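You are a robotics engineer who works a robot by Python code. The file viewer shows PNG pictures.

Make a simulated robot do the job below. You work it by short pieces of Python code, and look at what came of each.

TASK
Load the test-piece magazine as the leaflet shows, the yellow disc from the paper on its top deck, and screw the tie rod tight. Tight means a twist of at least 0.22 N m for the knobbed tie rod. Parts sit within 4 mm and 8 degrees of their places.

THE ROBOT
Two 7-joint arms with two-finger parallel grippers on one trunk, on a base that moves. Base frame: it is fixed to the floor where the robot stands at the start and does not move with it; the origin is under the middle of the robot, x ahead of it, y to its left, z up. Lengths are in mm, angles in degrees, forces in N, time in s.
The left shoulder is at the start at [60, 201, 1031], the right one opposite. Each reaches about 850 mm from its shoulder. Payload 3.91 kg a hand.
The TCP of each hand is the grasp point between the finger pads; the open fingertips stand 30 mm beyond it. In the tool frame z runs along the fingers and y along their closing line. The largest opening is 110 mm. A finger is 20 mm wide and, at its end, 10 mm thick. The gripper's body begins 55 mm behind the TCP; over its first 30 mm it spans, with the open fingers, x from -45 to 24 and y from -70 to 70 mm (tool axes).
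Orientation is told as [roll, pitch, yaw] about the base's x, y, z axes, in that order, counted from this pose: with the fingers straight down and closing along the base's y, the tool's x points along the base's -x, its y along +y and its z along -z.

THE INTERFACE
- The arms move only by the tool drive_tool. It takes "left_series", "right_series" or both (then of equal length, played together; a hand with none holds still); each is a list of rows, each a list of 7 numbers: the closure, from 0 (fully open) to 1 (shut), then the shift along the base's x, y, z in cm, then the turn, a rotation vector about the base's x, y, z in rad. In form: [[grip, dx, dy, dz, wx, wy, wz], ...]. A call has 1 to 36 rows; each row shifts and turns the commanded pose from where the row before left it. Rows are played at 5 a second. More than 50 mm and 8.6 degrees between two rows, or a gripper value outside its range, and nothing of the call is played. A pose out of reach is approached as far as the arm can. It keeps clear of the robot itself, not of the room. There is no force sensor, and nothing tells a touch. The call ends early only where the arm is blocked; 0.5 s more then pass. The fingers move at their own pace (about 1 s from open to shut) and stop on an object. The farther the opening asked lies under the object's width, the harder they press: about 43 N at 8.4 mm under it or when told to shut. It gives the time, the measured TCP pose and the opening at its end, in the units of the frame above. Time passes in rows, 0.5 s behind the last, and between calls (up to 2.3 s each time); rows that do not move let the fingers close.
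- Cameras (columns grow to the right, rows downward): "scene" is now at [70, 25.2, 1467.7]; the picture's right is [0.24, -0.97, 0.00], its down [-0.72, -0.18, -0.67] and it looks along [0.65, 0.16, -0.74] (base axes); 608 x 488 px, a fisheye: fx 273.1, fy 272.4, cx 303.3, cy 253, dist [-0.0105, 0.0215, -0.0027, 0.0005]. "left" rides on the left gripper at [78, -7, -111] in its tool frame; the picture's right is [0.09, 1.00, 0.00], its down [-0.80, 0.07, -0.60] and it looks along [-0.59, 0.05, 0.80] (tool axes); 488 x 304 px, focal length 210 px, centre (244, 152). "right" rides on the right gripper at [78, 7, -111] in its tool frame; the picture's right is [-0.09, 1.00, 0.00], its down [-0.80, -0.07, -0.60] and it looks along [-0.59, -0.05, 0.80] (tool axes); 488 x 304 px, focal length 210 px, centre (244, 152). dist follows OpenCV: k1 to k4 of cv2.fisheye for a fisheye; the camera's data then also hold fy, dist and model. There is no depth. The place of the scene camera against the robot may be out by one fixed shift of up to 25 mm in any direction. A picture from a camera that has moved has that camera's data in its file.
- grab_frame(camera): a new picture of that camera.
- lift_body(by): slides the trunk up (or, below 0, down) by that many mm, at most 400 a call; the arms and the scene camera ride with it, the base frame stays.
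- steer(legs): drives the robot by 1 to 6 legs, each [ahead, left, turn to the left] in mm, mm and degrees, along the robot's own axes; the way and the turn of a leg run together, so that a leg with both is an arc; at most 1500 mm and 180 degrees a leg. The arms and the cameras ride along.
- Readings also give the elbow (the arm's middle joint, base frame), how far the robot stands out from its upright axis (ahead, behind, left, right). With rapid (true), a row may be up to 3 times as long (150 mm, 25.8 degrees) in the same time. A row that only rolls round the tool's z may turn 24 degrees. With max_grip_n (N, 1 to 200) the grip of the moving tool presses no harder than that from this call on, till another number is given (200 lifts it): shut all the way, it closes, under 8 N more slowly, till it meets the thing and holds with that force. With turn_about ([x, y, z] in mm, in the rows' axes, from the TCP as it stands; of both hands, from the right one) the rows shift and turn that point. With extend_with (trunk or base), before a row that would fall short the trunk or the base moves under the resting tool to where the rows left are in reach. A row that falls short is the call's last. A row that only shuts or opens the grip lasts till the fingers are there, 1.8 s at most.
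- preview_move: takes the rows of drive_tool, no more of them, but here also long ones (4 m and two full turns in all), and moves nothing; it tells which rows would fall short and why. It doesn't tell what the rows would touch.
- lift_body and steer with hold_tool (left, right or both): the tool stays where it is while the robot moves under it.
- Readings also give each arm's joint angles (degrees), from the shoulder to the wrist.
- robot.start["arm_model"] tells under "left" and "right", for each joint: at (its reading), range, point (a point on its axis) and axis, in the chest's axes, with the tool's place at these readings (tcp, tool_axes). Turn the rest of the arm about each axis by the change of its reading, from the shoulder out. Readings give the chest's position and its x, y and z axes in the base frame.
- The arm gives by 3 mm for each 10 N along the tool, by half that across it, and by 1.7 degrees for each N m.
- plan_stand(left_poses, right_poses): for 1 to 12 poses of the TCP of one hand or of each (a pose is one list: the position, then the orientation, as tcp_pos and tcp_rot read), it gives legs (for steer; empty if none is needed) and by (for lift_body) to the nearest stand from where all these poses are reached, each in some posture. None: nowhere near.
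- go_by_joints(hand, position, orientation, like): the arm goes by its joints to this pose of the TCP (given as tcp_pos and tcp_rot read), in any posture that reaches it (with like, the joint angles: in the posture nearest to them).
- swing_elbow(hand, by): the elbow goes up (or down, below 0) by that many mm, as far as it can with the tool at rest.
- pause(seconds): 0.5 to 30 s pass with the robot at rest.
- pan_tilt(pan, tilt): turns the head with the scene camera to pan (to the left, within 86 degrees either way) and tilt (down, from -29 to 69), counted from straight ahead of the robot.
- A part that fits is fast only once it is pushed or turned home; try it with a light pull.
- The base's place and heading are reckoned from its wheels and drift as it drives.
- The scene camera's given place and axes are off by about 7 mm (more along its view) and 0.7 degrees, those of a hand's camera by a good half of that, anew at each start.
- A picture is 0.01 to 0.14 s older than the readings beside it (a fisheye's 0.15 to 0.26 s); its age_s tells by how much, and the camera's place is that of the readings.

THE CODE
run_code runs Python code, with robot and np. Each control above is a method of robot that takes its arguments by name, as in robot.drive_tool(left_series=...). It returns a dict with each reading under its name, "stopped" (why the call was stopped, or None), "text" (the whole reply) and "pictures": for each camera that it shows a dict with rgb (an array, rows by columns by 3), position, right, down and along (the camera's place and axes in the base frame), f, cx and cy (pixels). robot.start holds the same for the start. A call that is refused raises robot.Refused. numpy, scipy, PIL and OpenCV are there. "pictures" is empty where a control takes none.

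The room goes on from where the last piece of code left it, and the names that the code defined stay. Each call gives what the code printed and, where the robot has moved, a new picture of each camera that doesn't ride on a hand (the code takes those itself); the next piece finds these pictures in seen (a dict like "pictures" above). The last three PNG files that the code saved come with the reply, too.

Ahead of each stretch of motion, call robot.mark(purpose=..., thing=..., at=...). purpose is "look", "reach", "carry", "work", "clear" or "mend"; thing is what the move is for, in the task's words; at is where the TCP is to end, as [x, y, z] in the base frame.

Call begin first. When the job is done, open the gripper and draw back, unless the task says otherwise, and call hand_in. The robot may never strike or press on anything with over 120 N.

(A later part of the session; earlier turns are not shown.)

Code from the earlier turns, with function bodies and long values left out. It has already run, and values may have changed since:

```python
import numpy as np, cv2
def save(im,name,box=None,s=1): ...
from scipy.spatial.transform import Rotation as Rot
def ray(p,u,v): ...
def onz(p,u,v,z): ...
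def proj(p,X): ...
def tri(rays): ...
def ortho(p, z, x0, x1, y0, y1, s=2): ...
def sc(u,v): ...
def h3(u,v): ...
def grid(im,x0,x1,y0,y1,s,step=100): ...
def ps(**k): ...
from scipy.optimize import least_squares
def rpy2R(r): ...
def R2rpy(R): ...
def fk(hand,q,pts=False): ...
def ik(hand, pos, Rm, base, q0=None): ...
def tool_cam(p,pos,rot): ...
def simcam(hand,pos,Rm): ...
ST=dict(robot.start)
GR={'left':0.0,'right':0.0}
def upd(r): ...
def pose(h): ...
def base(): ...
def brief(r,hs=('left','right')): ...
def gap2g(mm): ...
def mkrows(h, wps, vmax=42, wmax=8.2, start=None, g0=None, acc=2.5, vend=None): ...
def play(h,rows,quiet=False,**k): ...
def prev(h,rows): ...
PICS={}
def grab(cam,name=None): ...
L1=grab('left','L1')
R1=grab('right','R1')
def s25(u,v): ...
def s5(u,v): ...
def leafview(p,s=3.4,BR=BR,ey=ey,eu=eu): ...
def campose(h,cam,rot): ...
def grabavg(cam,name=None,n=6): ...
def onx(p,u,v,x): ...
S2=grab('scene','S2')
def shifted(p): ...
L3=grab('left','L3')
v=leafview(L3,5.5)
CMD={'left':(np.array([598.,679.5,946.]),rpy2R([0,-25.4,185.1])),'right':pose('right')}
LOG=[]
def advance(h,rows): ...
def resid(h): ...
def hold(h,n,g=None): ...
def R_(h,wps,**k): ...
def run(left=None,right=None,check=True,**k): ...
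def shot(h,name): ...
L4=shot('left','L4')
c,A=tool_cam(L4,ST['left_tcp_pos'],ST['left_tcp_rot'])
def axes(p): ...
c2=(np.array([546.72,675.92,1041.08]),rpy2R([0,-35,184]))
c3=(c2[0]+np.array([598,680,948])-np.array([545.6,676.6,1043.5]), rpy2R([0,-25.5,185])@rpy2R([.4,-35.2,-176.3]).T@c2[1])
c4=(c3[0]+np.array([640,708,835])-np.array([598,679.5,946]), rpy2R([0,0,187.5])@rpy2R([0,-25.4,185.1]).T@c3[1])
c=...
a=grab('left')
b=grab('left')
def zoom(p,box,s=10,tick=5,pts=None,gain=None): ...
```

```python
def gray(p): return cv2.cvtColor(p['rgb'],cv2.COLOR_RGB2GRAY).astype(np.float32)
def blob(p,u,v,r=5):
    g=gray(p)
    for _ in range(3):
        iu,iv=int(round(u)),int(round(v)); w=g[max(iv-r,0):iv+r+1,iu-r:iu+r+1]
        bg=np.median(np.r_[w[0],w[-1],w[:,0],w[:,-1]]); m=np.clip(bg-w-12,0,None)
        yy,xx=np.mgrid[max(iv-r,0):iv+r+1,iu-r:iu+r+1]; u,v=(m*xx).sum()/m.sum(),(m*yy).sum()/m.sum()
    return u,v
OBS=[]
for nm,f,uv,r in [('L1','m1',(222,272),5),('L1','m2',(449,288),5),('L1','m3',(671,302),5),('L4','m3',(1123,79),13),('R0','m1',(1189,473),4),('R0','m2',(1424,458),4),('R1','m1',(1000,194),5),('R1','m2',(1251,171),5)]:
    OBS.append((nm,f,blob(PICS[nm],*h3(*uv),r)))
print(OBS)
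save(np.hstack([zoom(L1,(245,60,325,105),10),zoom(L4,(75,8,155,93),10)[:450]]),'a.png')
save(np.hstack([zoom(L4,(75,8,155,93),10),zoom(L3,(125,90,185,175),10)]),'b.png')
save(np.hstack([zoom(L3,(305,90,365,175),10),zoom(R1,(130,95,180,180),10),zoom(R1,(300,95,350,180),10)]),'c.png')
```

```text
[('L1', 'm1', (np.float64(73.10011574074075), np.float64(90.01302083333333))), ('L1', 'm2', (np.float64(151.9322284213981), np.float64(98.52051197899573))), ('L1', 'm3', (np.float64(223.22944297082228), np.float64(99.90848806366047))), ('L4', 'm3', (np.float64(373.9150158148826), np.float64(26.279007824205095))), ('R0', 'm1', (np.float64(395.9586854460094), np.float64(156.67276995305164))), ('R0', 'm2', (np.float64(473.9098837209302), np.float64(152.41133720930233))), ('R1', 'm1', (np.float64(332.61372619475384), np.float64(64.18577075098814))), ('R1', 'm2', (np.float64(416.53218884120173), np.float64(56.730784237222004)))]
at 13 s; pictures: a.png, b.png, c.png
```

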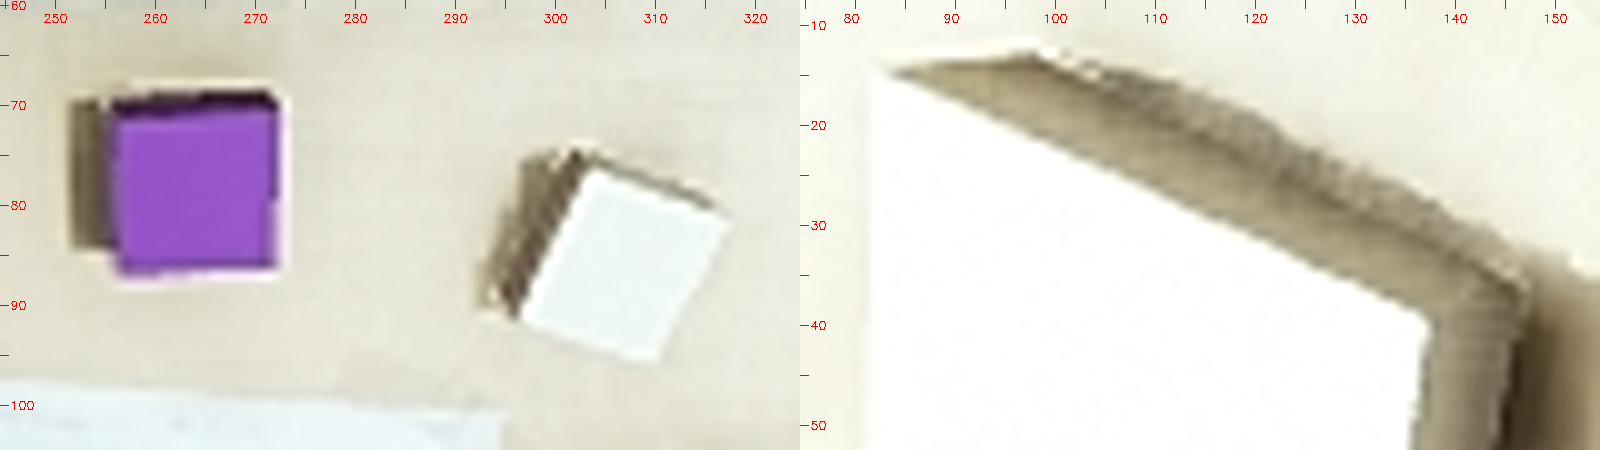

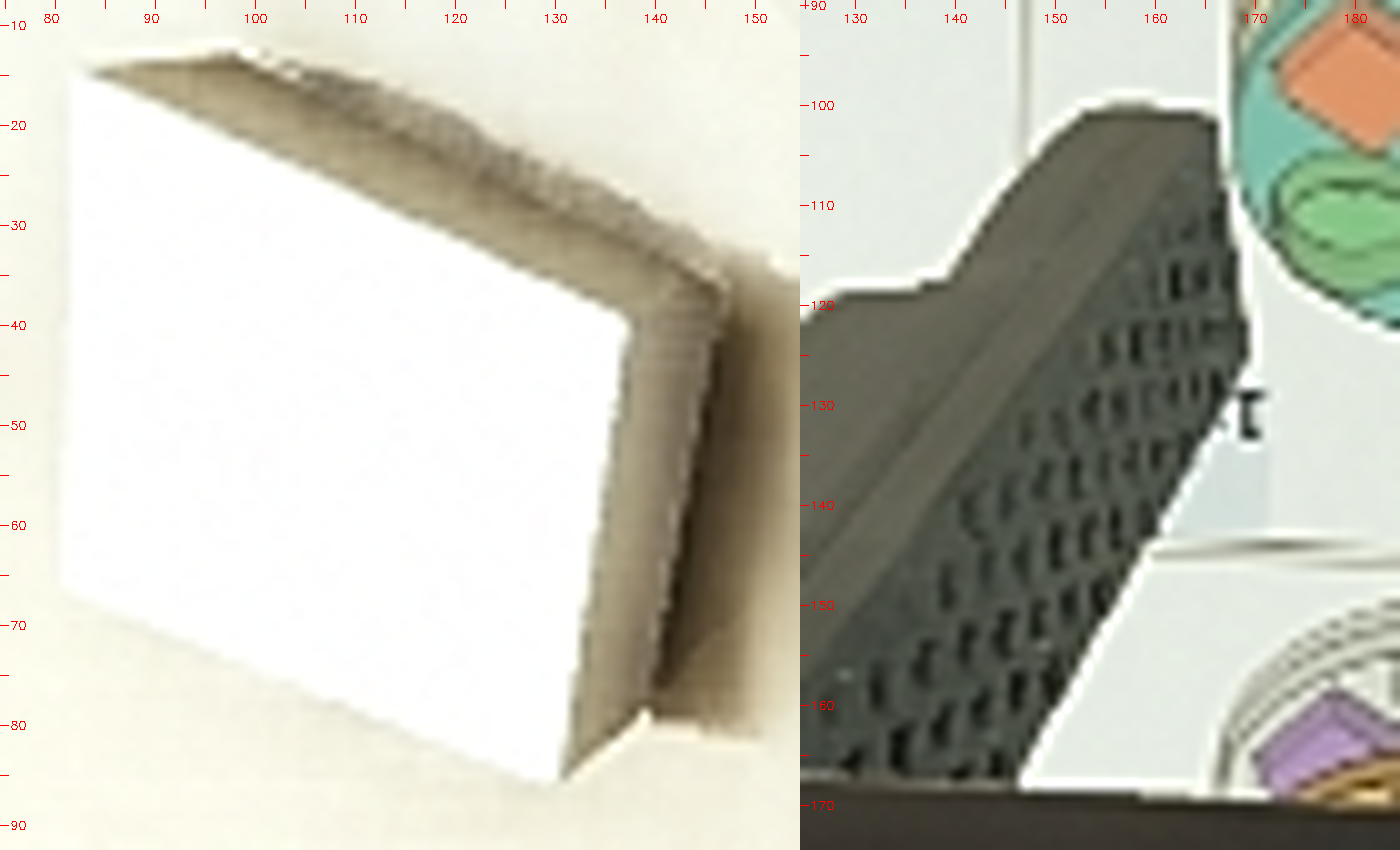

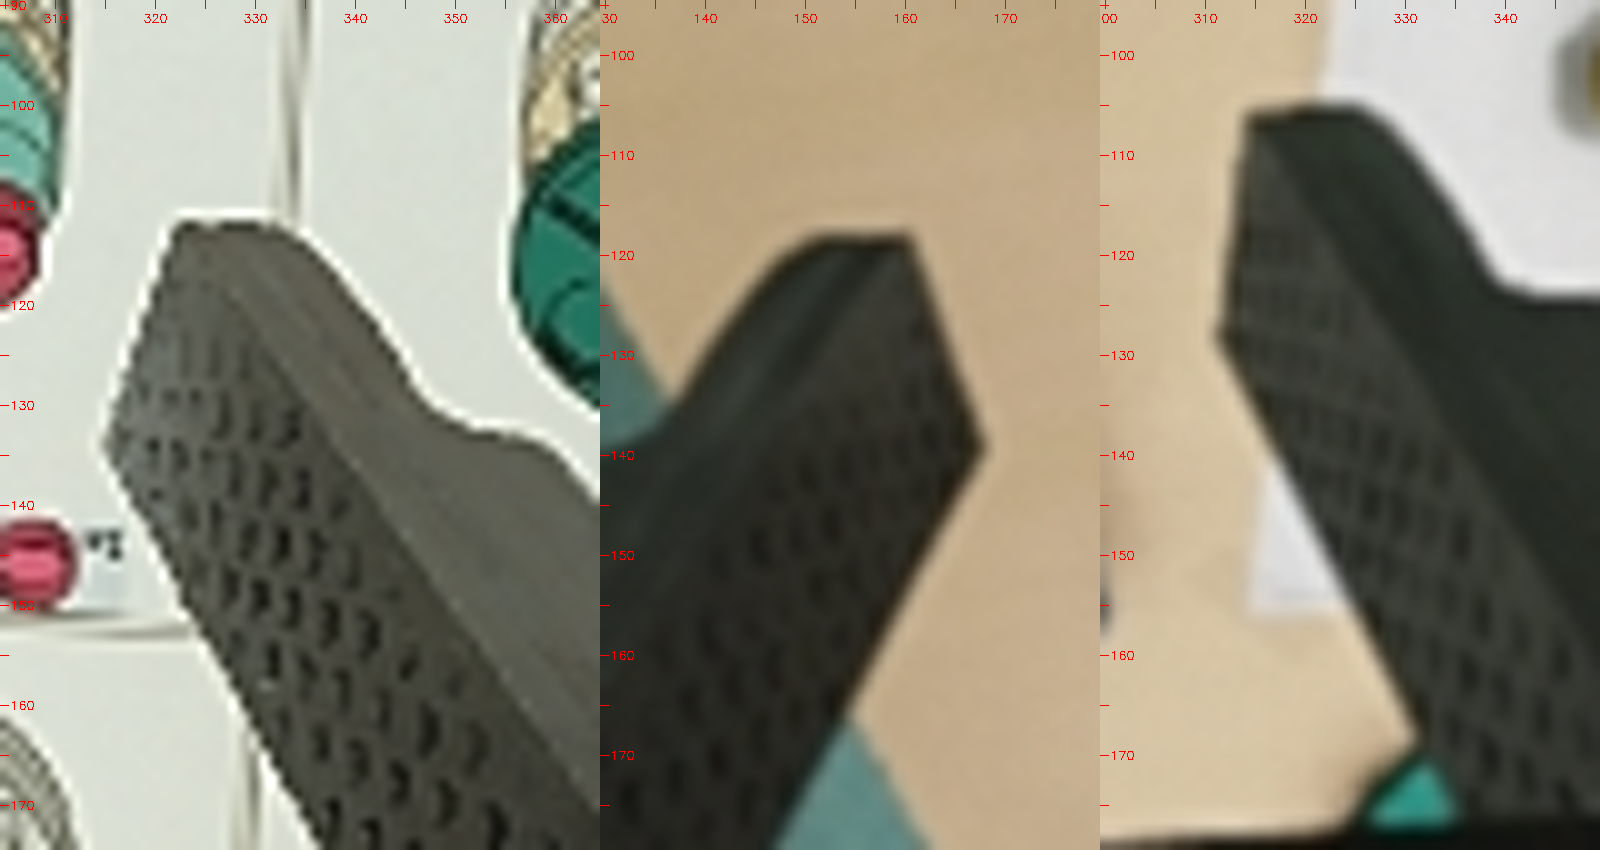

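```python
OBS=[o for o in OBS if not(o[0]=='L1' and o[1]=='m2')]
OBS+=[('L1','m2',h3(449,288))]
def addo(nm,d,sc_=3):
    for f,uv in d.items(): OBS.append((nm,f,h3(*uv) if sc_==3 else uv))
addo('L1',dict(g12_12=(587,74),g23_12=(781,69),g34_12=(968,62),g23_23=(773,134)))
addo('L2',dict(g12_12=(1046,86),g23_12=(746,70),g34_12=(440,55),gR_12=(128,38),gL_12=(1337,100)))
addo('L3',dict(g12_12=(991,459),g23_12=(718,449),g23_23=(732,200),gL_23=(1274,234),gR_23=(152,159),gR_12=(146,419),gL_12=(1253,471)))
addo('L4',dict(gL_23=(1385,683),gR_23=(70,608)))
addo('L1',dict(pA=(256,71.4),pB=(272.3,70.3),pC=(272,86.4),pD=(256.3,87.2),wA=(303.3,76),wB=(317.6,81.3),wC=(310,96.3),wD=(296.5,91.3)),1)
addo('L4',dict(pA=(260.7,113.4),pB=(218.7,111.1),pC=(218.8,68.8),pD=(266.4,71.9),wA=(130.3,86),wB=(80.7,66.7),wC=(82,14.3),wD=(137.7,39.3),wDb=(147,36.5),wCb=(97.5,12.8),wAb=(139.3,78),pCb=(221,62.6),pDb=(264.3,66.2)),1)
FING={'left':[(110.1,[(166.3,101.5),(169.4,124.5),(322,112),(315,134)],[(146.3,168),(336.7,174)]),(67.7,[(196.3,103),(197.6,126),(294,109.7),(288.7,132)],[(188.3,170),(303,174.5)])],
      'right':[(110.,[(160.6,117.8),(168.4,139.3),(314.2,106),(311.3,128.3)],[(147,179.5),(331.5,169)])]}
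SCREW={'left':[h3(*x) for x in[(313,552),(521,562),(998,585),(1185,594)]],'right':[h3(*x) for x in[(267,627),(445,616),(902,590),(1101,579)]]}
def orth(M): u,_,v=np.linalg.svd(M); return u@v
NOM={'left':(np.array([78,-7,-111.7]),orth(np.mean([axes(PICS[n])@PICS[n]['tcp'][1] for n in['L0','L1','L2','L3','L4']],0))),
     'right':(np.array([78,7,-111.3]),orth(np.mean([axes(PICS[n])@PICS[n]['tcp'][1] for n in['R0','R1']],0)))}
def toolpose(p):
    c,A=NOM[p['hand']]; R2=orth(axes(p).T@A); R1_=p['tcp'][1]; Rm=orth(R1_+R2)
    return (p['tcp'][0]+p['position']-R2@c)/2,Rm
def mkcam(pos,Rm,c,A,rgb=None):
    W=A@Rm.T; return dict(position=pos+Rm@c,right=W[0],down=W[1],along=W[2],f=210.4,cx=244.,cy=152.,rgb=rgb)
def rv(x): return Rot.from_rotvec(np.radians(x)).as_matrix()
STAND={'L0':0,'R0':0}
class Par:
    def __init__(s): s.x=[];s.i={}
    def add(s,k,v): v=np.atleast_1d(v).astype(float); s.i[k]=slice(len(s.x),len(s.x)+len(v)); s.x+=list(v)
def BA(OBS,ontable):
    P=Par(); views=sorted({o[0] for o in OBS}); feats=sorted({o[1] for o in OBS})
    TP={v:toolpose(PICS[v]) for v in views}
    for h in NOM: P.add(h,np.zeros(6))
    for v in views: P.add(v,np.zeros(6))
    for s_ in {STAND.get(v,1) for v in views}: P.add(('st',s_),np.zeros(3))
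    P.add('zt',739); P.add('fin',[10,30,0]); P.add('scr',[24,-65,25,45]); P.add('ph',20)
    fs=[f for f in feats if not f.endswith('b')]
    for f in fs:
        rs=[ray(PICS[o[0]],*o[2]) for o in OBS if o[1]==f]
        P.add(f,tri(rs)[0] if len(rs)>1 else onz(PICS[[o for o in OBS if o[1]==f][0][0]],*[o for o in OBS if o[1]==f][0][2],739))
    def ext(x,h): d=x[P.i[h]]; return NOM[h][0]+d[:3],NOM[h][1]@rv(d[3:]).T
    def vpose(x,v):
        d=x[P.i[v]]; s_=x[P.i[('st',STAND.get(v,1))]]; Rs=rv([0,0,s_[2]]); c0=np.array([230,160,0])
        return Rs@(TP[v][0]+d[:3]-c0)+c0+[s_[0],s_[1],0],Rs@rv(d[3:])@TP[v][1]
    def f(x,lab=False):
        g=lambda k:x[P.i[k]]; r=[]; zt=g('zt')[0]
        cams={v:mkcam(*vpose(x,v),*ext(x,PICS[v]['hand'])) for v in views}
        for v,ft,uv in OBS:
            X=g(ft) if not ft.endswith('b') else np.r_[g(ft[:-1])[:2],zt]
            e=(proj(cams[v],X)[0]-uv); r+=list(e/.4)
            if lab: print(v,ft,e.round(1),end='; ')
        for ft in fs:
            if ontable(ft): r.append((g(ft)[2]-zt)/.3)
            if ft[0] in 'pw': r.append((g(ft)[2]-zt-g('ph')[0])/.3)
        w,zf,dg=g('fin'); sx,sz,y1,y2=g('scr')
        for h in NOM:
            c=mkcam(np.zeros(3),np.eye(3),*ext(x,h))
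            for gap,cs,es in FING[h]:
                y=gap/2+dg; e=proj(c,[[w,-y,zf],[-w,-y,zf],[w,y,zf],[-w,y,zf]])-cs; r+=list(e.ravel()/.4)
                if lab: print('\n',h,gap,e.round(1).tolist(),end='')
            e=proj(c,[[sx,-y2,sz],[sx,-y1,sz],[sx,y1,sz],[sx,y2,sz]])-SCREW[h]; r+=list(e.ravel()/.4)
            if lab: print('\n screws',e.round(1).tolist())
            r+=list(g(h)/[3,3,3,.4,.4,.4])
        r+=[(w-10)/1,(zf-30)/2,dg/1,(sx-24)/3]
        for v in views: r+=list(g(v)/[.6,.6,.6,.1,.1,.1])
        for k in P.i:
            if isinstance(k,tuple): r+=list(g(k)/([.01,.01,.001] if k[1]==1 else [3,3,.2]))
        return np.array(r)
    s=least_squares(f,np.array(P.x),loss='soft_l1',f_scale=2); f(s.x,True)
    sd=np.sqrt(np.diag(np.linalg.pinv(s.jac.T@s.jac)))
    for k in P.i: print(k,s.x[P.i[k]].round(2),'+-',sd[P.i[k]].round(2))
    return {h:ext(s.x,h) for h in NOM},{k:s.x[P.i[k]] for k in P.i}
EXT,SOL=BA(OBS,lambda f:f[0]=='m')
```

```text
L1 m1 [-0.1 -0.2]; L1 m3 [0.3 0.3]; L4 m3 [0.1 0.1]; R0 m1 [0.  0.4]; R0 m2 [-0.1 -0.3]; R1 m1 [ 0.1 -0.1]; R1 m2 [-0.   0.2]; L1 m2 [ 0.1 -0. ]; L1 g12_12 [ 0.2 -0.3]; L1 g23_12 [-0.4  0.2]; L1 g34_12 [0.7 0.2]; L1 g23_23 [-0.8  0. ]; L2 g12_12 [ 0.  -0.2]; L2 g23_12 [-0.3  0.2]; L2 g34_12 [ 0.4 -0.1]; L2 gR_12 [-0.1  0. ]; L2 gL_12 [0. 0.]; L3 g12_12 [0.2 0.2]; L3 g23_12 [ 0.  -0.2]; L3 g23_23 [-0.3  0. ]; L3 gL_23 [ 0. -0.]; L3 gR_23 [-0.1 -0. ]; L3 gR_12 [0.1 0. ]; L3 gL_12 [-0. -0.]; L4 gL_23 [-0.  0.]; L4 gR_23 [0.1 0. ]; L1 pA [-0.2  0.1]; L1 pB [0. 0.]; L1 pC [-0.1 -0.1]; L1 pD [-0.3 -0. ]; L1 wA [0.3 0.5]; L1 wB [ 0.3 -0.2]; L1 wC [-0.1 -0.4]; L1 wD [-0.1  0.1]; L4 pA [-0.1  0. ]; L4 pB [0. 0.]; L4 pC [ 0.1 -0. ]; L4 pD [-0.1  0.3]; L4 wA [ 0.  -0.3]; L4 wB [ 0.1 -0.1]; L4 wC [0.  0.1]; L4 wD [-0.1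  0.6]; L4 wDb [ 0.  -0.6]; L4 wCb [-0.  -0.2]; L4 wAb [0.1 0.4]; L4 pCb [-0.2  0. ]; L4 pDb [-0.  -0.4]; 
 left 110.1 [[-0.3, -0.5], [0.1, -0.0], [0.3, -0.0], [0.2, -0.2]]
 left 67.7 [[0.2, 0.2], [0.2, 0.3], [-0.1, 0.3], [-0.1, 0.1]]
 screws [[-0.2, 0.1], [0.1, 0.0], [0.2, -0.1], [-0.3, -0.1]]

 right 110.0 [[0.3, 0.2], [0.0, -0.3], [-0.1, -0.2], [0.1, 0.1]]
 screws [[-0.1, -0.0], [0.1, 0.2], [0.0, 0.0], [-0.1, -0.1]]
left [-5.29 -0.85 -0.05 -0.56  0.01  0.44] +- [0.67 0.29 1.16 0.07 0.14 0.1 ]
right [-0.7   4.76 -0.18 -0.1  -0.38 -0.08] +- [0.71 0.41 1.17 0.1  0.17 0.12]
L1 [ 0.13  0.02  0.2   0.01 -0.02 -0.05] +- [0.57 0.52 0.57 0.09 0.09 0.09]
L2 [ 0.05 -0.04 -0.11  0.01 -0.    0.02] +- [0.48 0.45 0.5  0.09 0.1  0.09]
L3 [ 0.12  0.35  0.07  0.02 -0.01  0.01] +- [0.43 0.44 0.5  0.09 0.1  0.09]
L4 [-0.5  -0.32 -0.18 -0.03 -0.02 -0.01] +- [0.53 0.48 0.56 0.1  0.1  0.08]
R0 [ 0.05 -0.05 -0.03 -0.04 -0.   -0.  ] +- [0.59 0.6  0.59 0.09 0.1  0.1 ]
R1 [ 0.11  0.04  0.04  0.02 -0.02 -0.03] +- [0.58 0.58 0.59 0.09 0.09 0.1 ]
('st', 0) [ 1.25 -1.24  0.01] +- [1.95 2.18 0.18]
('st', 1) [-0.  0. -0.] +- [0.01 0.01 0.  ]
zt [741.39] +- [1.88]
fin [ 9.37 28.92  1.23] +- [0.12 1.34 0.31]
scr [ 23.38 -65.4   25.44  46.43] +- [0.96 1.47 0.51 0.92]
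ph [20.63] +- [0.52]
g12_12 [521.86 572.75 904.17] +- [0.7  0.61 1.27]
g23_12 [511.91 673.39 905.92] +- [0.72 0.47 1.25]
g23_23 [555.06 678.06 828.03] +- [0.85 0.62 1.6 ]
g34_12 [500.83 772.54 905.63] +- [0.8  0.74 1.42]
gL_12 [531.65 471.95 902.47] +- [1.6  2.18 1.89]
gL_23 [579.22 481.44 830.27] +- [2.45 3.66 2.97]
gR_12 [490.63 872.14 906.31] +- [2.19 1.99 1.98]
gR_23 [534.39 877.86 827.94] +- [4.14 3.67 3.86]
m1 [715.99 211.42 741.34] +- [1.32 1.1  1.89]
m2 [716.45 410.03 741.45] +- [1.33 1.14 1.9 ]
m3 [713.98 610.12 741.34] +- [0.71 0.84 1.9 ]
pA [625.16 688.27 762.01] +- [0.75 0.59 1.82]
pB [619.32 728.32 762.01] +- [0.77 0.59 1.82]
pC [658.24 733.54 762.05] +- [0.65 0.56 1.82]
pD [663.75 693.28 761.97] +- [0.65 0.55 1.82]
wA [627.74 808.36 762.03] +- [0.76 0.77 1.82]
wB [636.23 847.1  762.07] +- [0.79 0.97 1.82]
wC [675.83 837.4  762.06] +- [0.68 0.94 1.82]
wD [666.78 799.01 761.93] +- [0.69 0.76 1.82]
at 13 s; pictures: none, as the robot has not moved
```

```python
ZT=741.3; TIP=29.0
def cal(p):
    if p.get('model')=='fisheye': return p
    pos,Rm=p.get('tp') or toolpose(p); c=mkcam(pos,Rm,*EXT[p['hand']],p['rgb']); c.update(tp=(pos,Rm),hand=p['hand'],gap=p['gap']); return c
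save(zoom(PICS['L1'],(20,0,135,75),12),'a.png')
save(np.hstack([zoom(PICS['L3'],(425,25,488,125),10),zoom(PICS['R1'],(208,0,308,75),10)[:750].repeat(1,0).copy() if False else np.pad(zoom(PICS['R1'],(208,0,308,75),10),((0,250),(0,0),(0,0)))]),'b.png')
save(zoom(PICS['L0'],(10,95,200,190),8),'c.png')
```

```text
at 13 s; pictures: a.png, b.png, c.png
```

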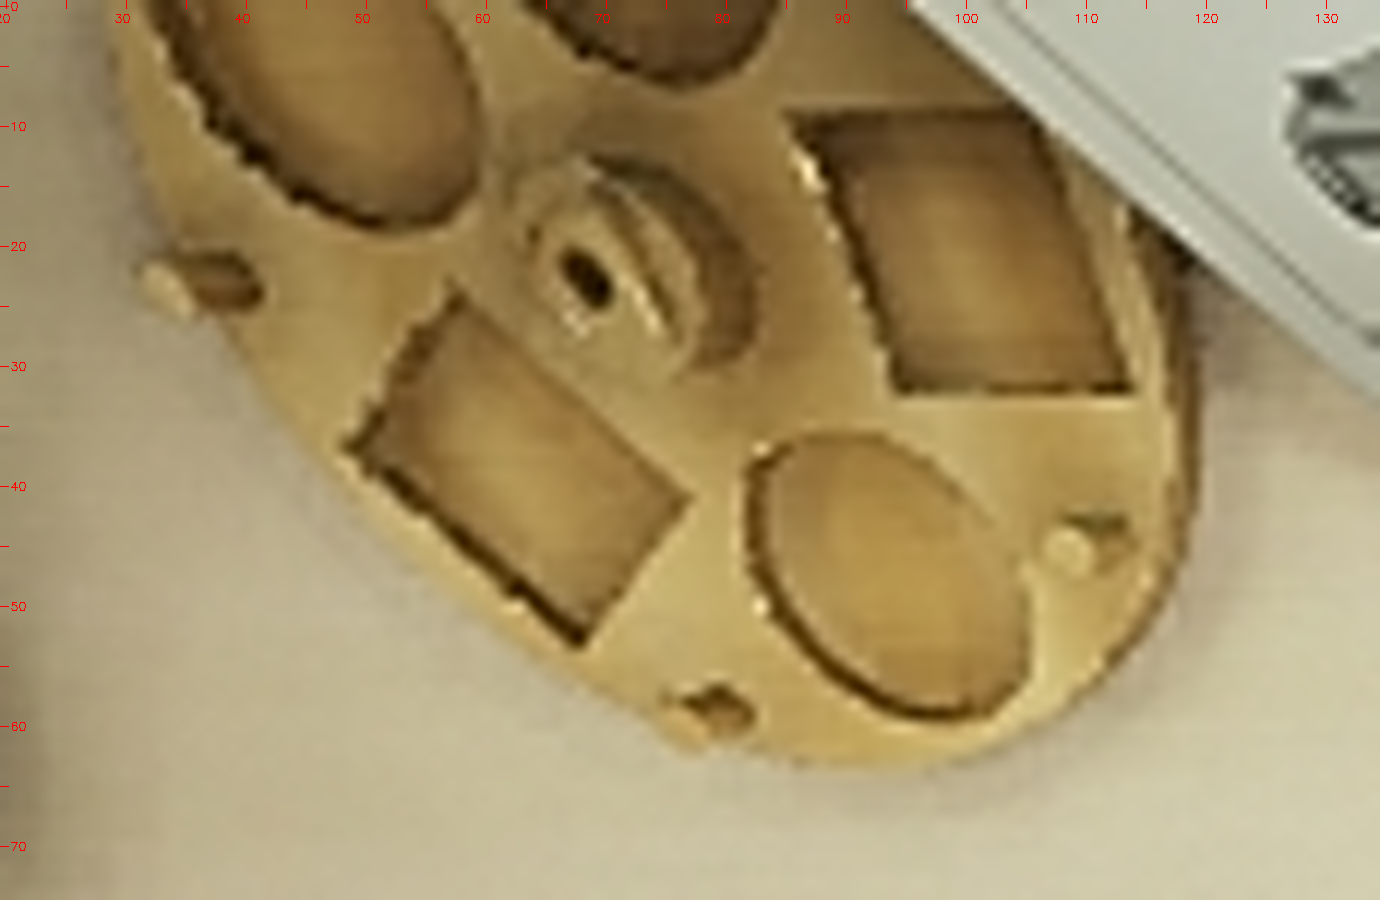

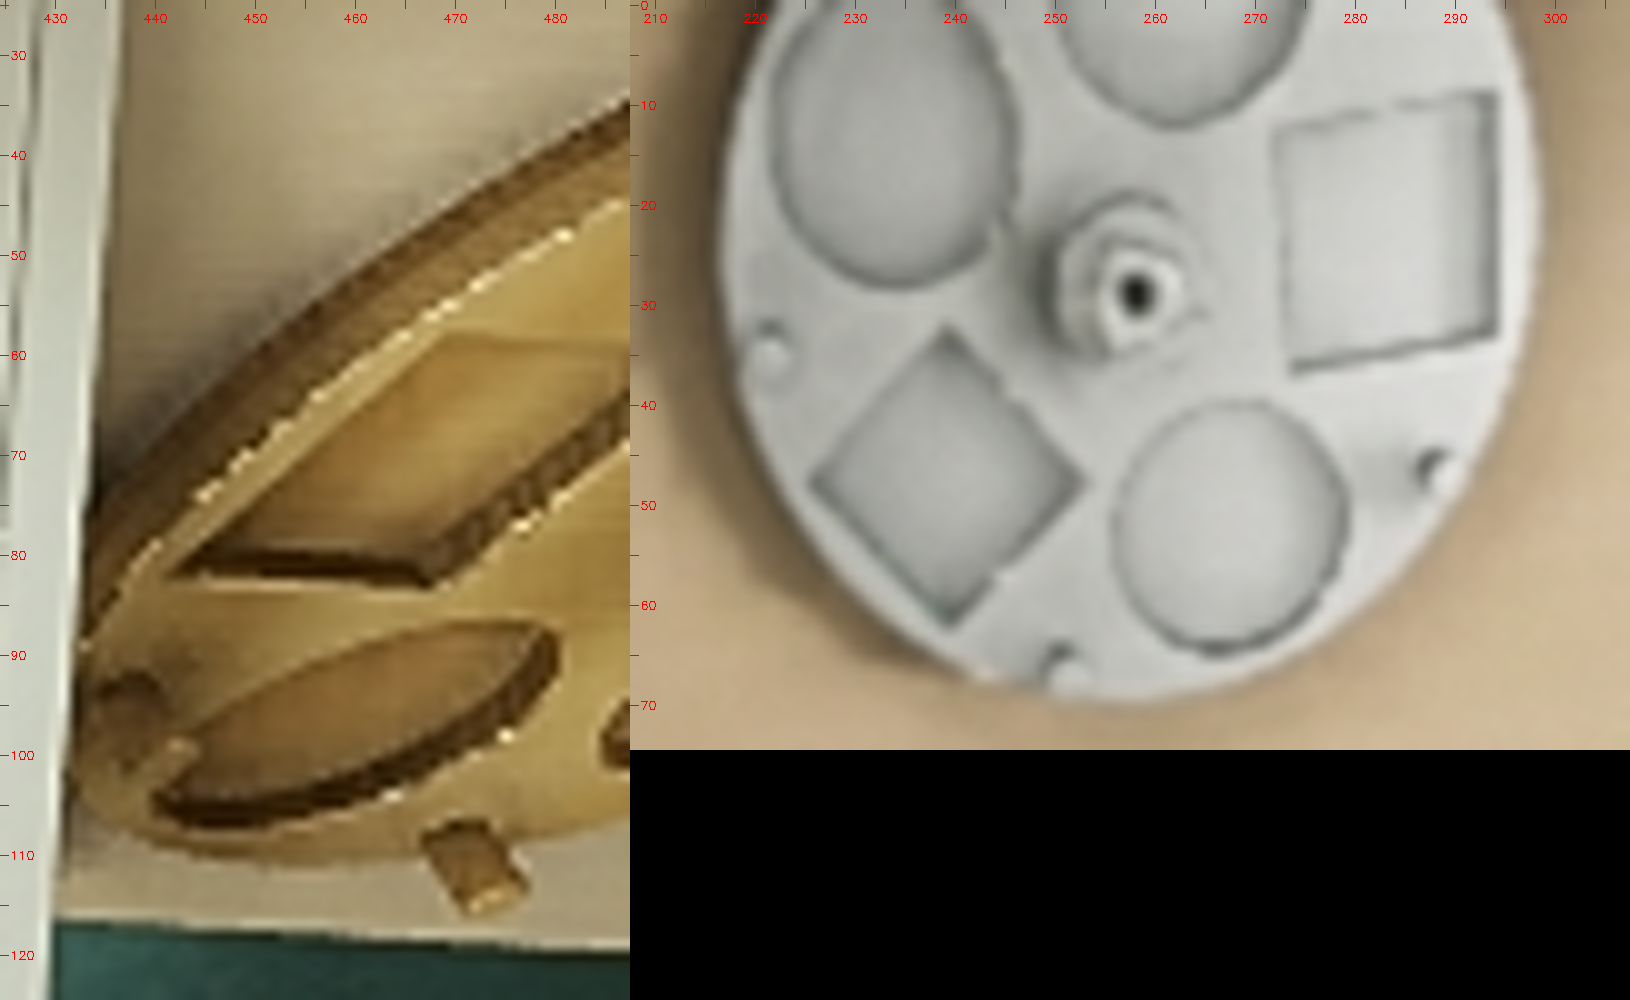

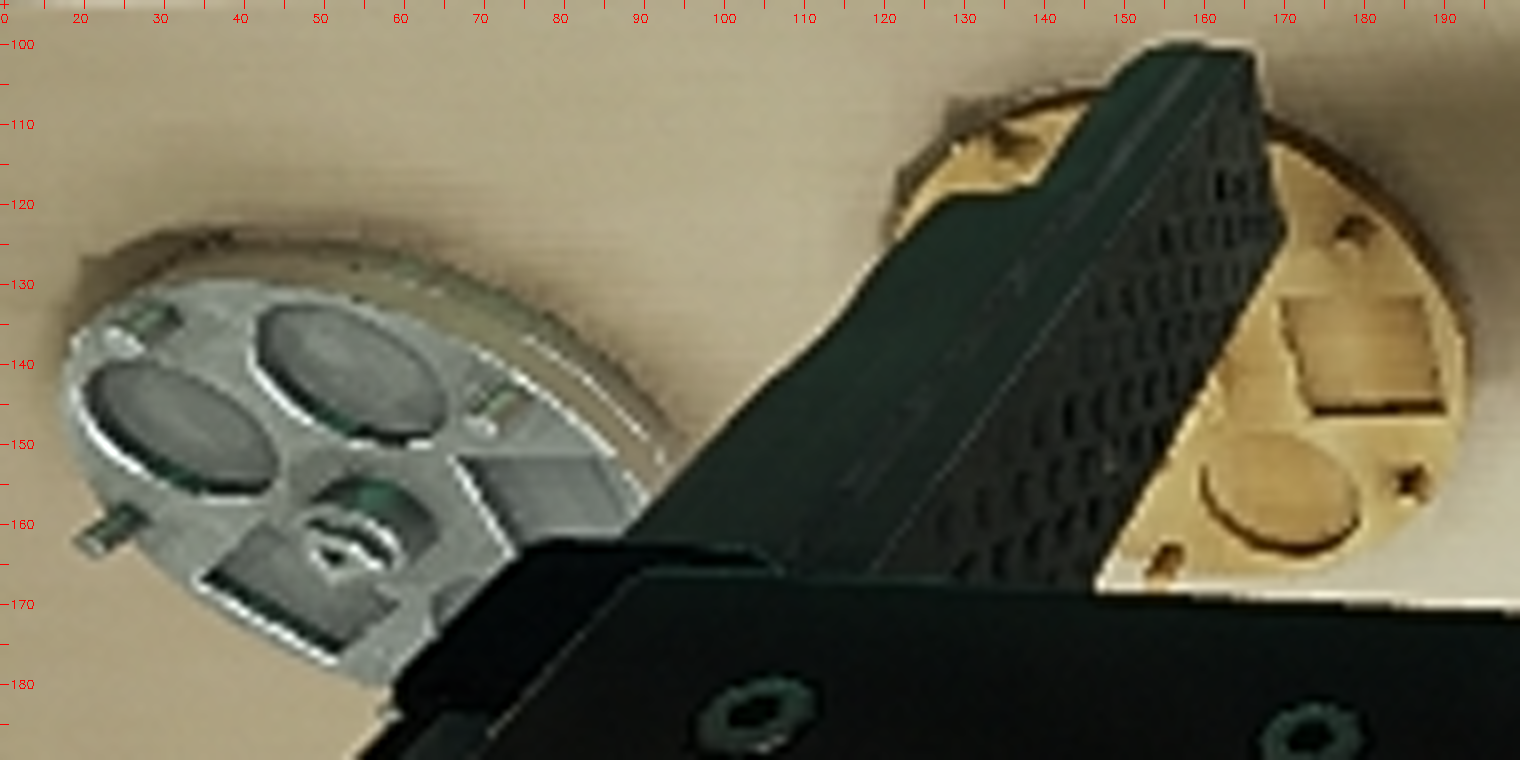

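```python
from scipy.ndimage import map_coordinates, gaussian_filter
def circ(c,r,z,n=40,a0=0,a1=360):
    a=np.radians(np.linspace(a0,a1,n,endpoint=False)); return np.stack([c[0]+r*np.cos(a),c[1]+r*np.sin(a),np.full(n,z)],1),np.stack([-np.sin(a),np.cos(a),0*a],1)
def poly(V,z,n=8,m=.12):
    P=[];T=[]
    for i in range(len(V)):
        a,b=np.array(V[i][:2]),np.array(V[(i+1)%len(V)][:2]); t=np.linspace(m,1-m,n)[:,None]
        P.append(np.c_[a+(b-a)*t,np.full(n,z)]); T.append(np.tile(np.r_[(b-a)/np.linalg.norm(b-a),0],(n,1)))
    return np.vstack(P),np.vstack(T)
def uvec(a): return np.array([np.cos(np.radians(a)),np.sin(np.radians(a))])
def sqV(c,hs,yaw): return [np.array(c[:2])+hs*2**.5*uvec(yaw+45+90*i) for i in range(4)]
def cat(L): return np.vstack([l[0] for l in L]),np.vstack([l[1] for l in L])
def gripmask(h,gap,grow=2):
    c=mkcam(np.zeros(3),np.eye(3),*EXT[h]); m=np.zeros((304,488),np.uint8)
    def hull(X): cv2.fillConvexPoly(m,cv2.convexHull(proj(c,X).round().astype(np.int32)),255)
    y=gap/2+1.2
    for s in(-1,1):
        hull([[x,s*yy,z] for x in(-9.5,9.5) for yy,z in((y,29),(y+9,29),(y+12,5),(y,-60),(y+12,-60))])
        hull([[x,s*yy,z] for x in(-9.5,9.5) for yy,z in((y,5),(y+19,3),(y,-60),(y+21,-60))])
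        hull([[x,s*yy,z] for x in(-10,20) for yy in(y-15,y+8) for z in(-56,-68)])
    hull([[x,yy,z] for x in(-45,24) for yy in(-52,52) for z in(-55,-75)]); m[225:]=255
    return cv2.dilate(m,np.ones((2*grow+1,)*2,np.uint8))
def getmask(p):
    if 'mask' not in p:
        p['mask']=gripmask(p['hand'],p['gap']) if 'hand' in p else np.zeros(p['rgb'].shape[:2],np.uint8)
    return p['mask']
def normals(p,P,T):
    uv=proj(p,P); t=proj(p,P+T*.5)-uv; t/=np.linalg.norm(t,axis=1)[:,None]+1e-9; return uv,np.c_[t[:,1],-t[:,0]]
def measure(p,uv,n,k,minG=4,sign=None):
    if 'sm' not in p: p['sm']=gaussian_filter(p['rgb'].astype(float),(.6,.6,0))
    s=np.arange(-k-.75,k+.76,.25); t=np.c_[-n[:,1],n[:,0]]
    prof=0
    for o in(-.8,0,.8):
        Q=uv[:,None]+s[None,:,None]*n[:,None]+o*t[:,None]
        prof=prof+np.stack([map_coordinates(p['sm'][...,c],[Q[...,1],Q[...,0]],order=1,mode='nearest') for c in range(3)],-1)/3
    d=prof[:,4:]-prof[:,:-4]; sc_=s[2:-2]
    g=np.linalg.norm(d,axis=2)/3**.5 if sign is None else (d@np.array(sign,float))/np.linalg.norm(sign)/3**.5
    gw=g*np.exp(-.5*(sc_/(1.5*k))**2); i=np.clip(gw[:,1:-1].argmax(1)+1,1,len(sc_)-2); j=np.arange(len(uv))
    a,b,c=g[j,i-1],g[j,i],g[j,i+1]; off=sc_[i]+.25*np.clip(.5*(a-c)/np.minimum(a-2*b+c,-1e-6),-1,1)
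    H,W=p['rgb'].shape[:2]; m=getmask(p); q=uv+off[:,None]*n
    ok=(b>minG)&(b>=a)&(b>=c)&(uv[:,0]>2)&(uv[:,0]<W-3)&(uv[:,1]>2)&(uv[:,1]<H-3)
    for w in(uv,q): ok&=m[np.clip(w[:,1].round().astype(int),0,H-1),np.clip(w[:,0].round().astype(int),0,W-1)]==0
    return q,ok
def efit(views,model,x0,free,ks=(4,3,2,1.5,1.5),prior=None,minG=4,verbose=True,sign=None):
    # model(params,view)->(P,T[,visible])
    x=dict(x0)
    for k in ks:
        D=[]
        for p in views:
            M=model(x,p); uv,n=normals(p,M[0],M[1]); q,ok=measure(p,uv,n,k,minG,sign)
            if len(M)>2: ok&=M[2]
            D.append((q,n,ok))
        def f(v):
            y=dict(x); y.update(zip(free,v))
            r=[((proj(p,model(y,p)[0])-q)*n).sum(1)[ok] for p,(q,n,ok) in zip(views,D)]
            if prior: r.append([(y[a]-m)/s*.4 for a,(m,s) in prior.items()])
            return np.concatenate(r)
        s=least_squares(f,[x[a] for a in free],loss='cauchy',f_scale=max(.4,k/4)); x.update(zip(free,s.x))
    if verbose:
        sd=np.sqrt(np.diag(np.linalg.pinv(s.jac.T@s.jac)))*.4
        print(' '.join('%s=%.1f(%.1f)'%(a,x[a],e) for a,e in zip(free,sd)),'| n',[int(d[2].sum()) for d in D],'med %.2f'%np.median(np.abs(s.fun)))
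    return x
def overlay(p,P,s=None,pad=12,size=800,gain=None,box=None):
    uv=proj(p,P); H,W=p['rgb'].shape[:2]
    if box is None: box=(int(max(0,uv[:,0].min()-pad)),int(max(0,uv[:,1].min()-pad)),int(min(W,uv[:,0].max()+pad)),int(min(H,uv[:,1].max()+pad)))
    s=s or max(1,int(size/max(box[2]-box[0],box[3]-box[1])))
    return zoom(p,box,s,10,uv,gain)
def hs_(ims):
    H=max(i.shape[0] for i in ims); return np.hstack([np.pad(i,((0,H-i.shape[0]),(0,4),(0,0))) for i in ims])
SHAPES={'grey':'SRRSR','tan':'RSRRS','teal':'RRRSR'}
def pk(x,i): return np.array([x['x'],x['y']])+x['rp']*uvec(x['th']-72*i)
def deck(kind,pockets=range(5),rim=True):
    def m(x,p=None):
        L=[circ((x['x'],x['y']),x['R'],x['z'],90)] if rim else []
        for i in pockets:
            L.append(circ(pk(x,i),x['rr'],x['z'],36) if SHAPES[kind][i]=='R' else poly(sqV(pk(x,i),x['hs'],x['th']-72*i),x['z'],9))
        return cat(L)
    return m
V=[cal(PICS[n]) for n in('L1','L3','R1','L4')]
TAN=dict(x=548,y=288,th=26,z=754,R=89,rp=56,rr=26.5,hs=22.5)
TAN=efit(V,deck('tan'),TAN,['x','y','th','z'],ks=(5,4,3))
TAN=efit(V,deck('tan'),TAN,list(TAN))
save(hs_([overlay(p,deck('tan')(TAN)[0],size=600) for p in V[:3]]),'a.png')
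V2=[cal(PICS[n]) for n in('L0','R0','R1','L1')]
GREY=dict(TAN,x=622,y=28,th=-50,z=765)
GREY=efit(V2,deck('grey'),GREY,['x','y','th','z'],ks=(5,4,3,2,1.5))
save(hs_([overlay(p,deck('grey')(GREY)[0],size=550) for p in V2[:3]]),'b.png')
def height(p,uv_low,uv_high,zknown,which='high'):
    A=onz(p,*(uv_high if which=='high' else uv_low),zknown); o,d=ray(p,*(uv_low if which=='high' else uv_high))
    t=((A-o)[:2]@d[:2])/(d[:2]@d[:2]); return (o+t*d)[2]
print('floor',height(V[1],(466.5,80.3),(467.3,83.6),TAN['z']),'post',height(V[1],(470.5,108),(474,114.5),TAN['z'],'low'))
```

```text
x=553.5(0.1) y=285.2(0.1) th=24.4(0.1) z=753.6(0.2) | n [167, 88, 49, 26] med 0.41
x=553.8(0.1) y=285.8(0.1) th=24.1(0.1) z=754.6(0.1) R=86.3(0.2) rp=55.3(0.1) rr=25.9(0.1) hs=22.1(0.1) | n [161, 90, 52, 18] med 0.20
x=620.9(0.2) y=29.9(0.2) th=-50.4(0.2) z=765.9(0.3) | n [127, 57, 171, 21] med 0.48
floor 748.4463242347861 post 769.0485776798243
at 13 s; pictures: a.png, b.png
```

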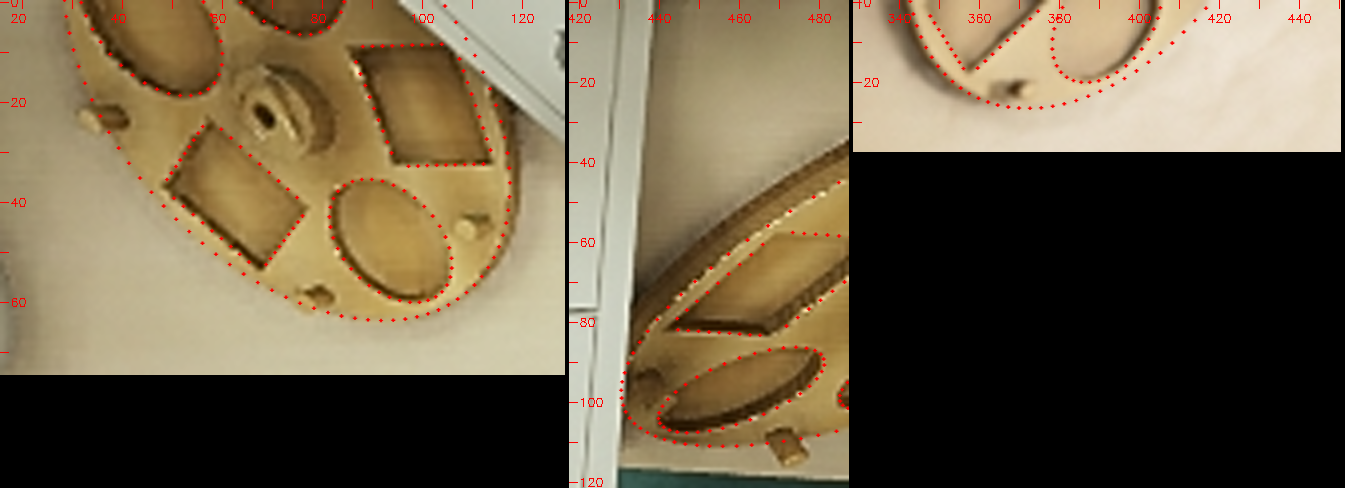

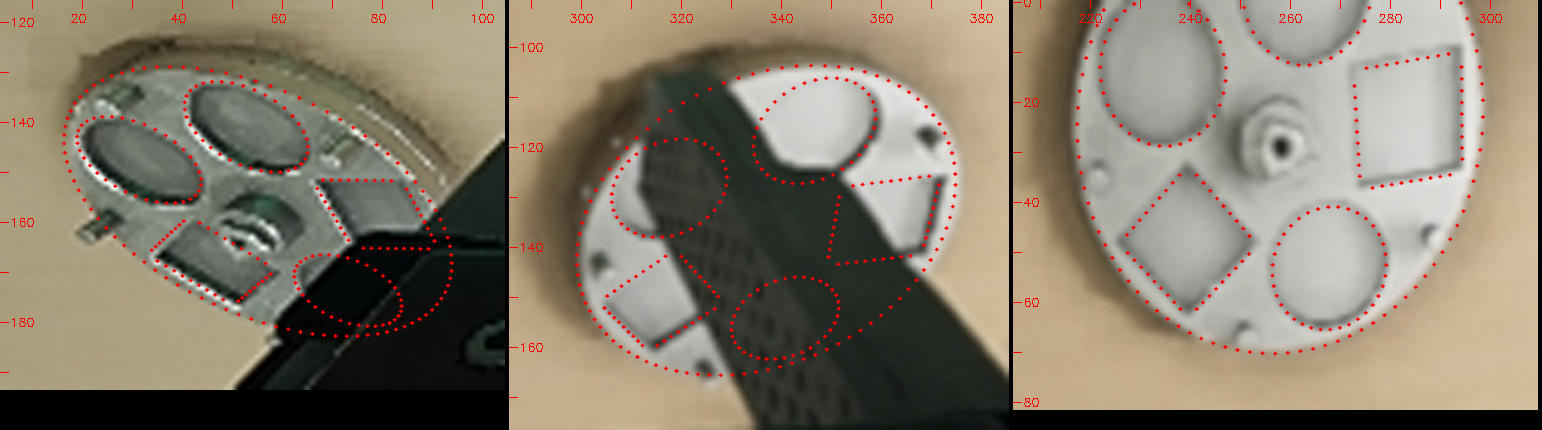

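```python
def sync(h,p,K=.6):
    pos,Rm=toolpose(p); c=CMD[h]
    CMD[h]=(c[0]+K*(pos-c[0]),Rot.from_rotvec(K*Rot.from_matrix(Rm@c[1].T).as_rotvec()).as_matrix()@c[1]); p['tp']=CMD[h]
def look(h,name,K=.6):
    p=shot(h,name); sync(h,p,K); return cal(p)
tp=toolpose(L4); CMD['left']=(tp[0]+SOL['L4'][:3],rv(SOL['L4'][3:])@tp[1]); L4['tp']=CMD['left']; print(CMD['left'][0],R2rpy(CMD['left'][1]))
ZG=ZT+9+TIP
robot.mark(purpose='reach',thing='purple square',at=[641.6,710.9,ZG])
rows=R_('left',[([641.6,710.9,ZG],[0,0,187.8],gap2g(60))],vmax=25)
run(left=rows+hold('left',1,rows[-1][0])+hold('left',1,1.0),max_grip_n=20)
c=look('left','L5'); save(zoom(c,(150,40,340,190),8),'a.png')
```

```text
[639.65015092 707.71989166 836.19293909] [-2.59233464e-02  7.30645377e-02 -1.72573441e+02]
t 19.2 rows 7 stopped None base [229.7, 164.0, 0.2] chest [230.7, 168.9, 1127.0]
  left [639.9, 709.8, 778.5] [0.1, -0.3, -171.9] gap 0.0 q [43.6, 55.6, -4.5, 76.8, -18.1, 34.7, 156.1] res [-1.7 -1.1 -0.8] [-0.14  0.28  0.3 ]
at 19 s; pictures: scene, a.png
```

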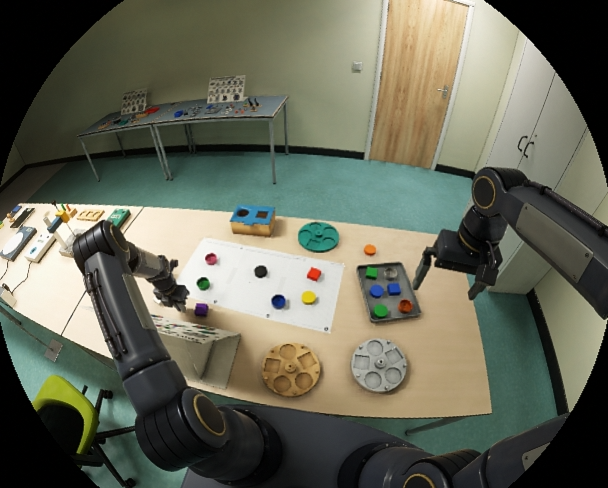

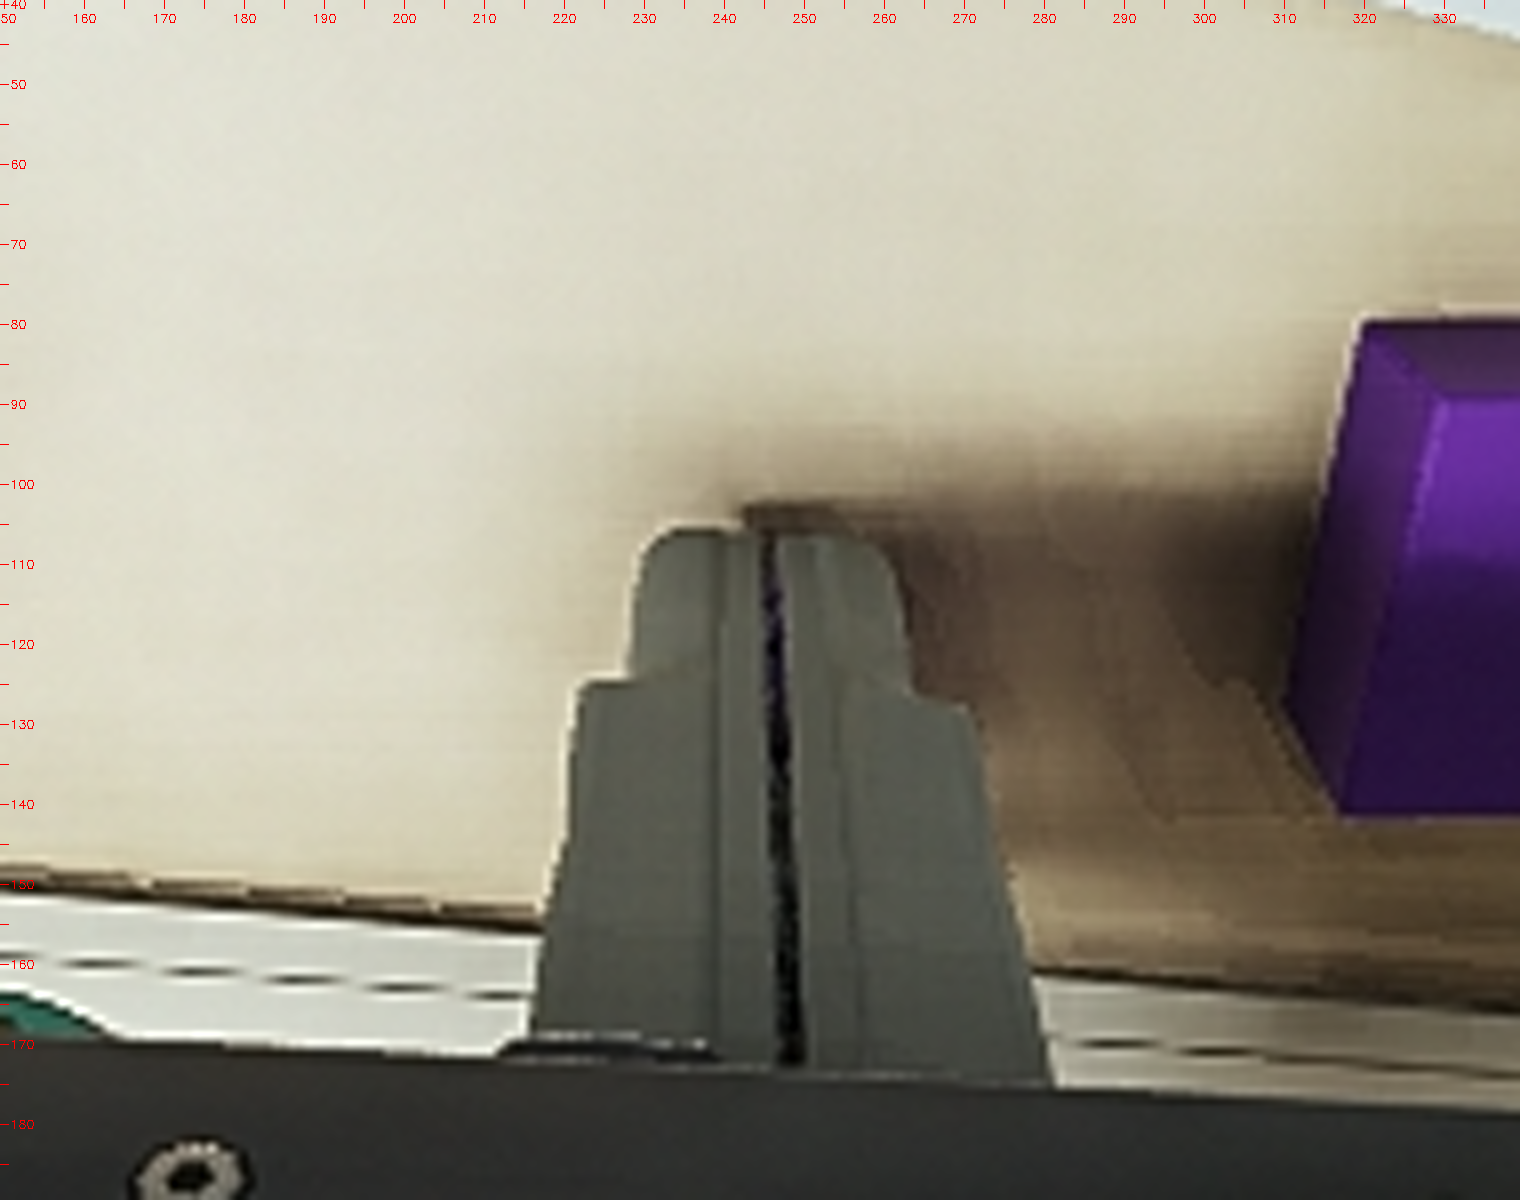

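```python
print(ST['stopped']); print(np.round(rows,3))
c=look('left','L5'); save(c['rgb'],'a.png',None,3)
def block(x,p=None):
    V_=sqV((x['x'],x['y']),x['hs'],x['th']); top=poly(V_,x['z0']+x['h'],8); bot=poly(V_,x['z0'],8)
    if p is None: return cat([top,bot])
    nn=np.c_[bot[1][:,1],-bot[1][:,0]]; vis=((p['position'][:2]-bot[0][:,:2])*nn).sum(1)>8
    return (*cat([top,bot]),np.r_[np.ones(len(vis),bool),vis])
print([onz(c,*uv,ZT).round(1) for uv in[(319.7,79.7),(310,131)]],[onz(c,*uv,ZT+20).round(1) for uv in[(329,89.5),(317,141)]])
S3=grab('scene','S3'); save(hs_([zoom(S2,(140,270,230,340),8),zoom(S3,(140,270,230,340),8)]),'b.png')
```

```text
None
[[ 3.900e-01  2.100e-02  3.500e-02 -6.230e-01 -0.000e+00  0.000e+00
   1.000e-03]
 [ 4.080e-01  4.800e-02  7.800e-02 -1.403e+00 -0.000e+00  0.000e+00
   2.000e-03]
 [ 4.330e-01  6.700e-02  1.090e-01 -1.948e+00 -0.000e+00  0.000e+00
   2.000e-03]
 [ 4.490e-01  4.300e-02  7.000e-02 -1.247e+00 -0.000e+00  0.000e+00
   1.000e-03]
 [ 4.550e-01  1.600e-02  2.600e-02 -4.680e-01 -0.000e+00  0.000e+00
   1.000e-03]]
[array([676.6, 663.7, 741.3]), array([635.6, 653.4, 741.3])] [array([676.8, 663.9, 761.3]), array([638.8, 654.9, 761.3])]
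at 19 s; pictures: a.png, b.png
```

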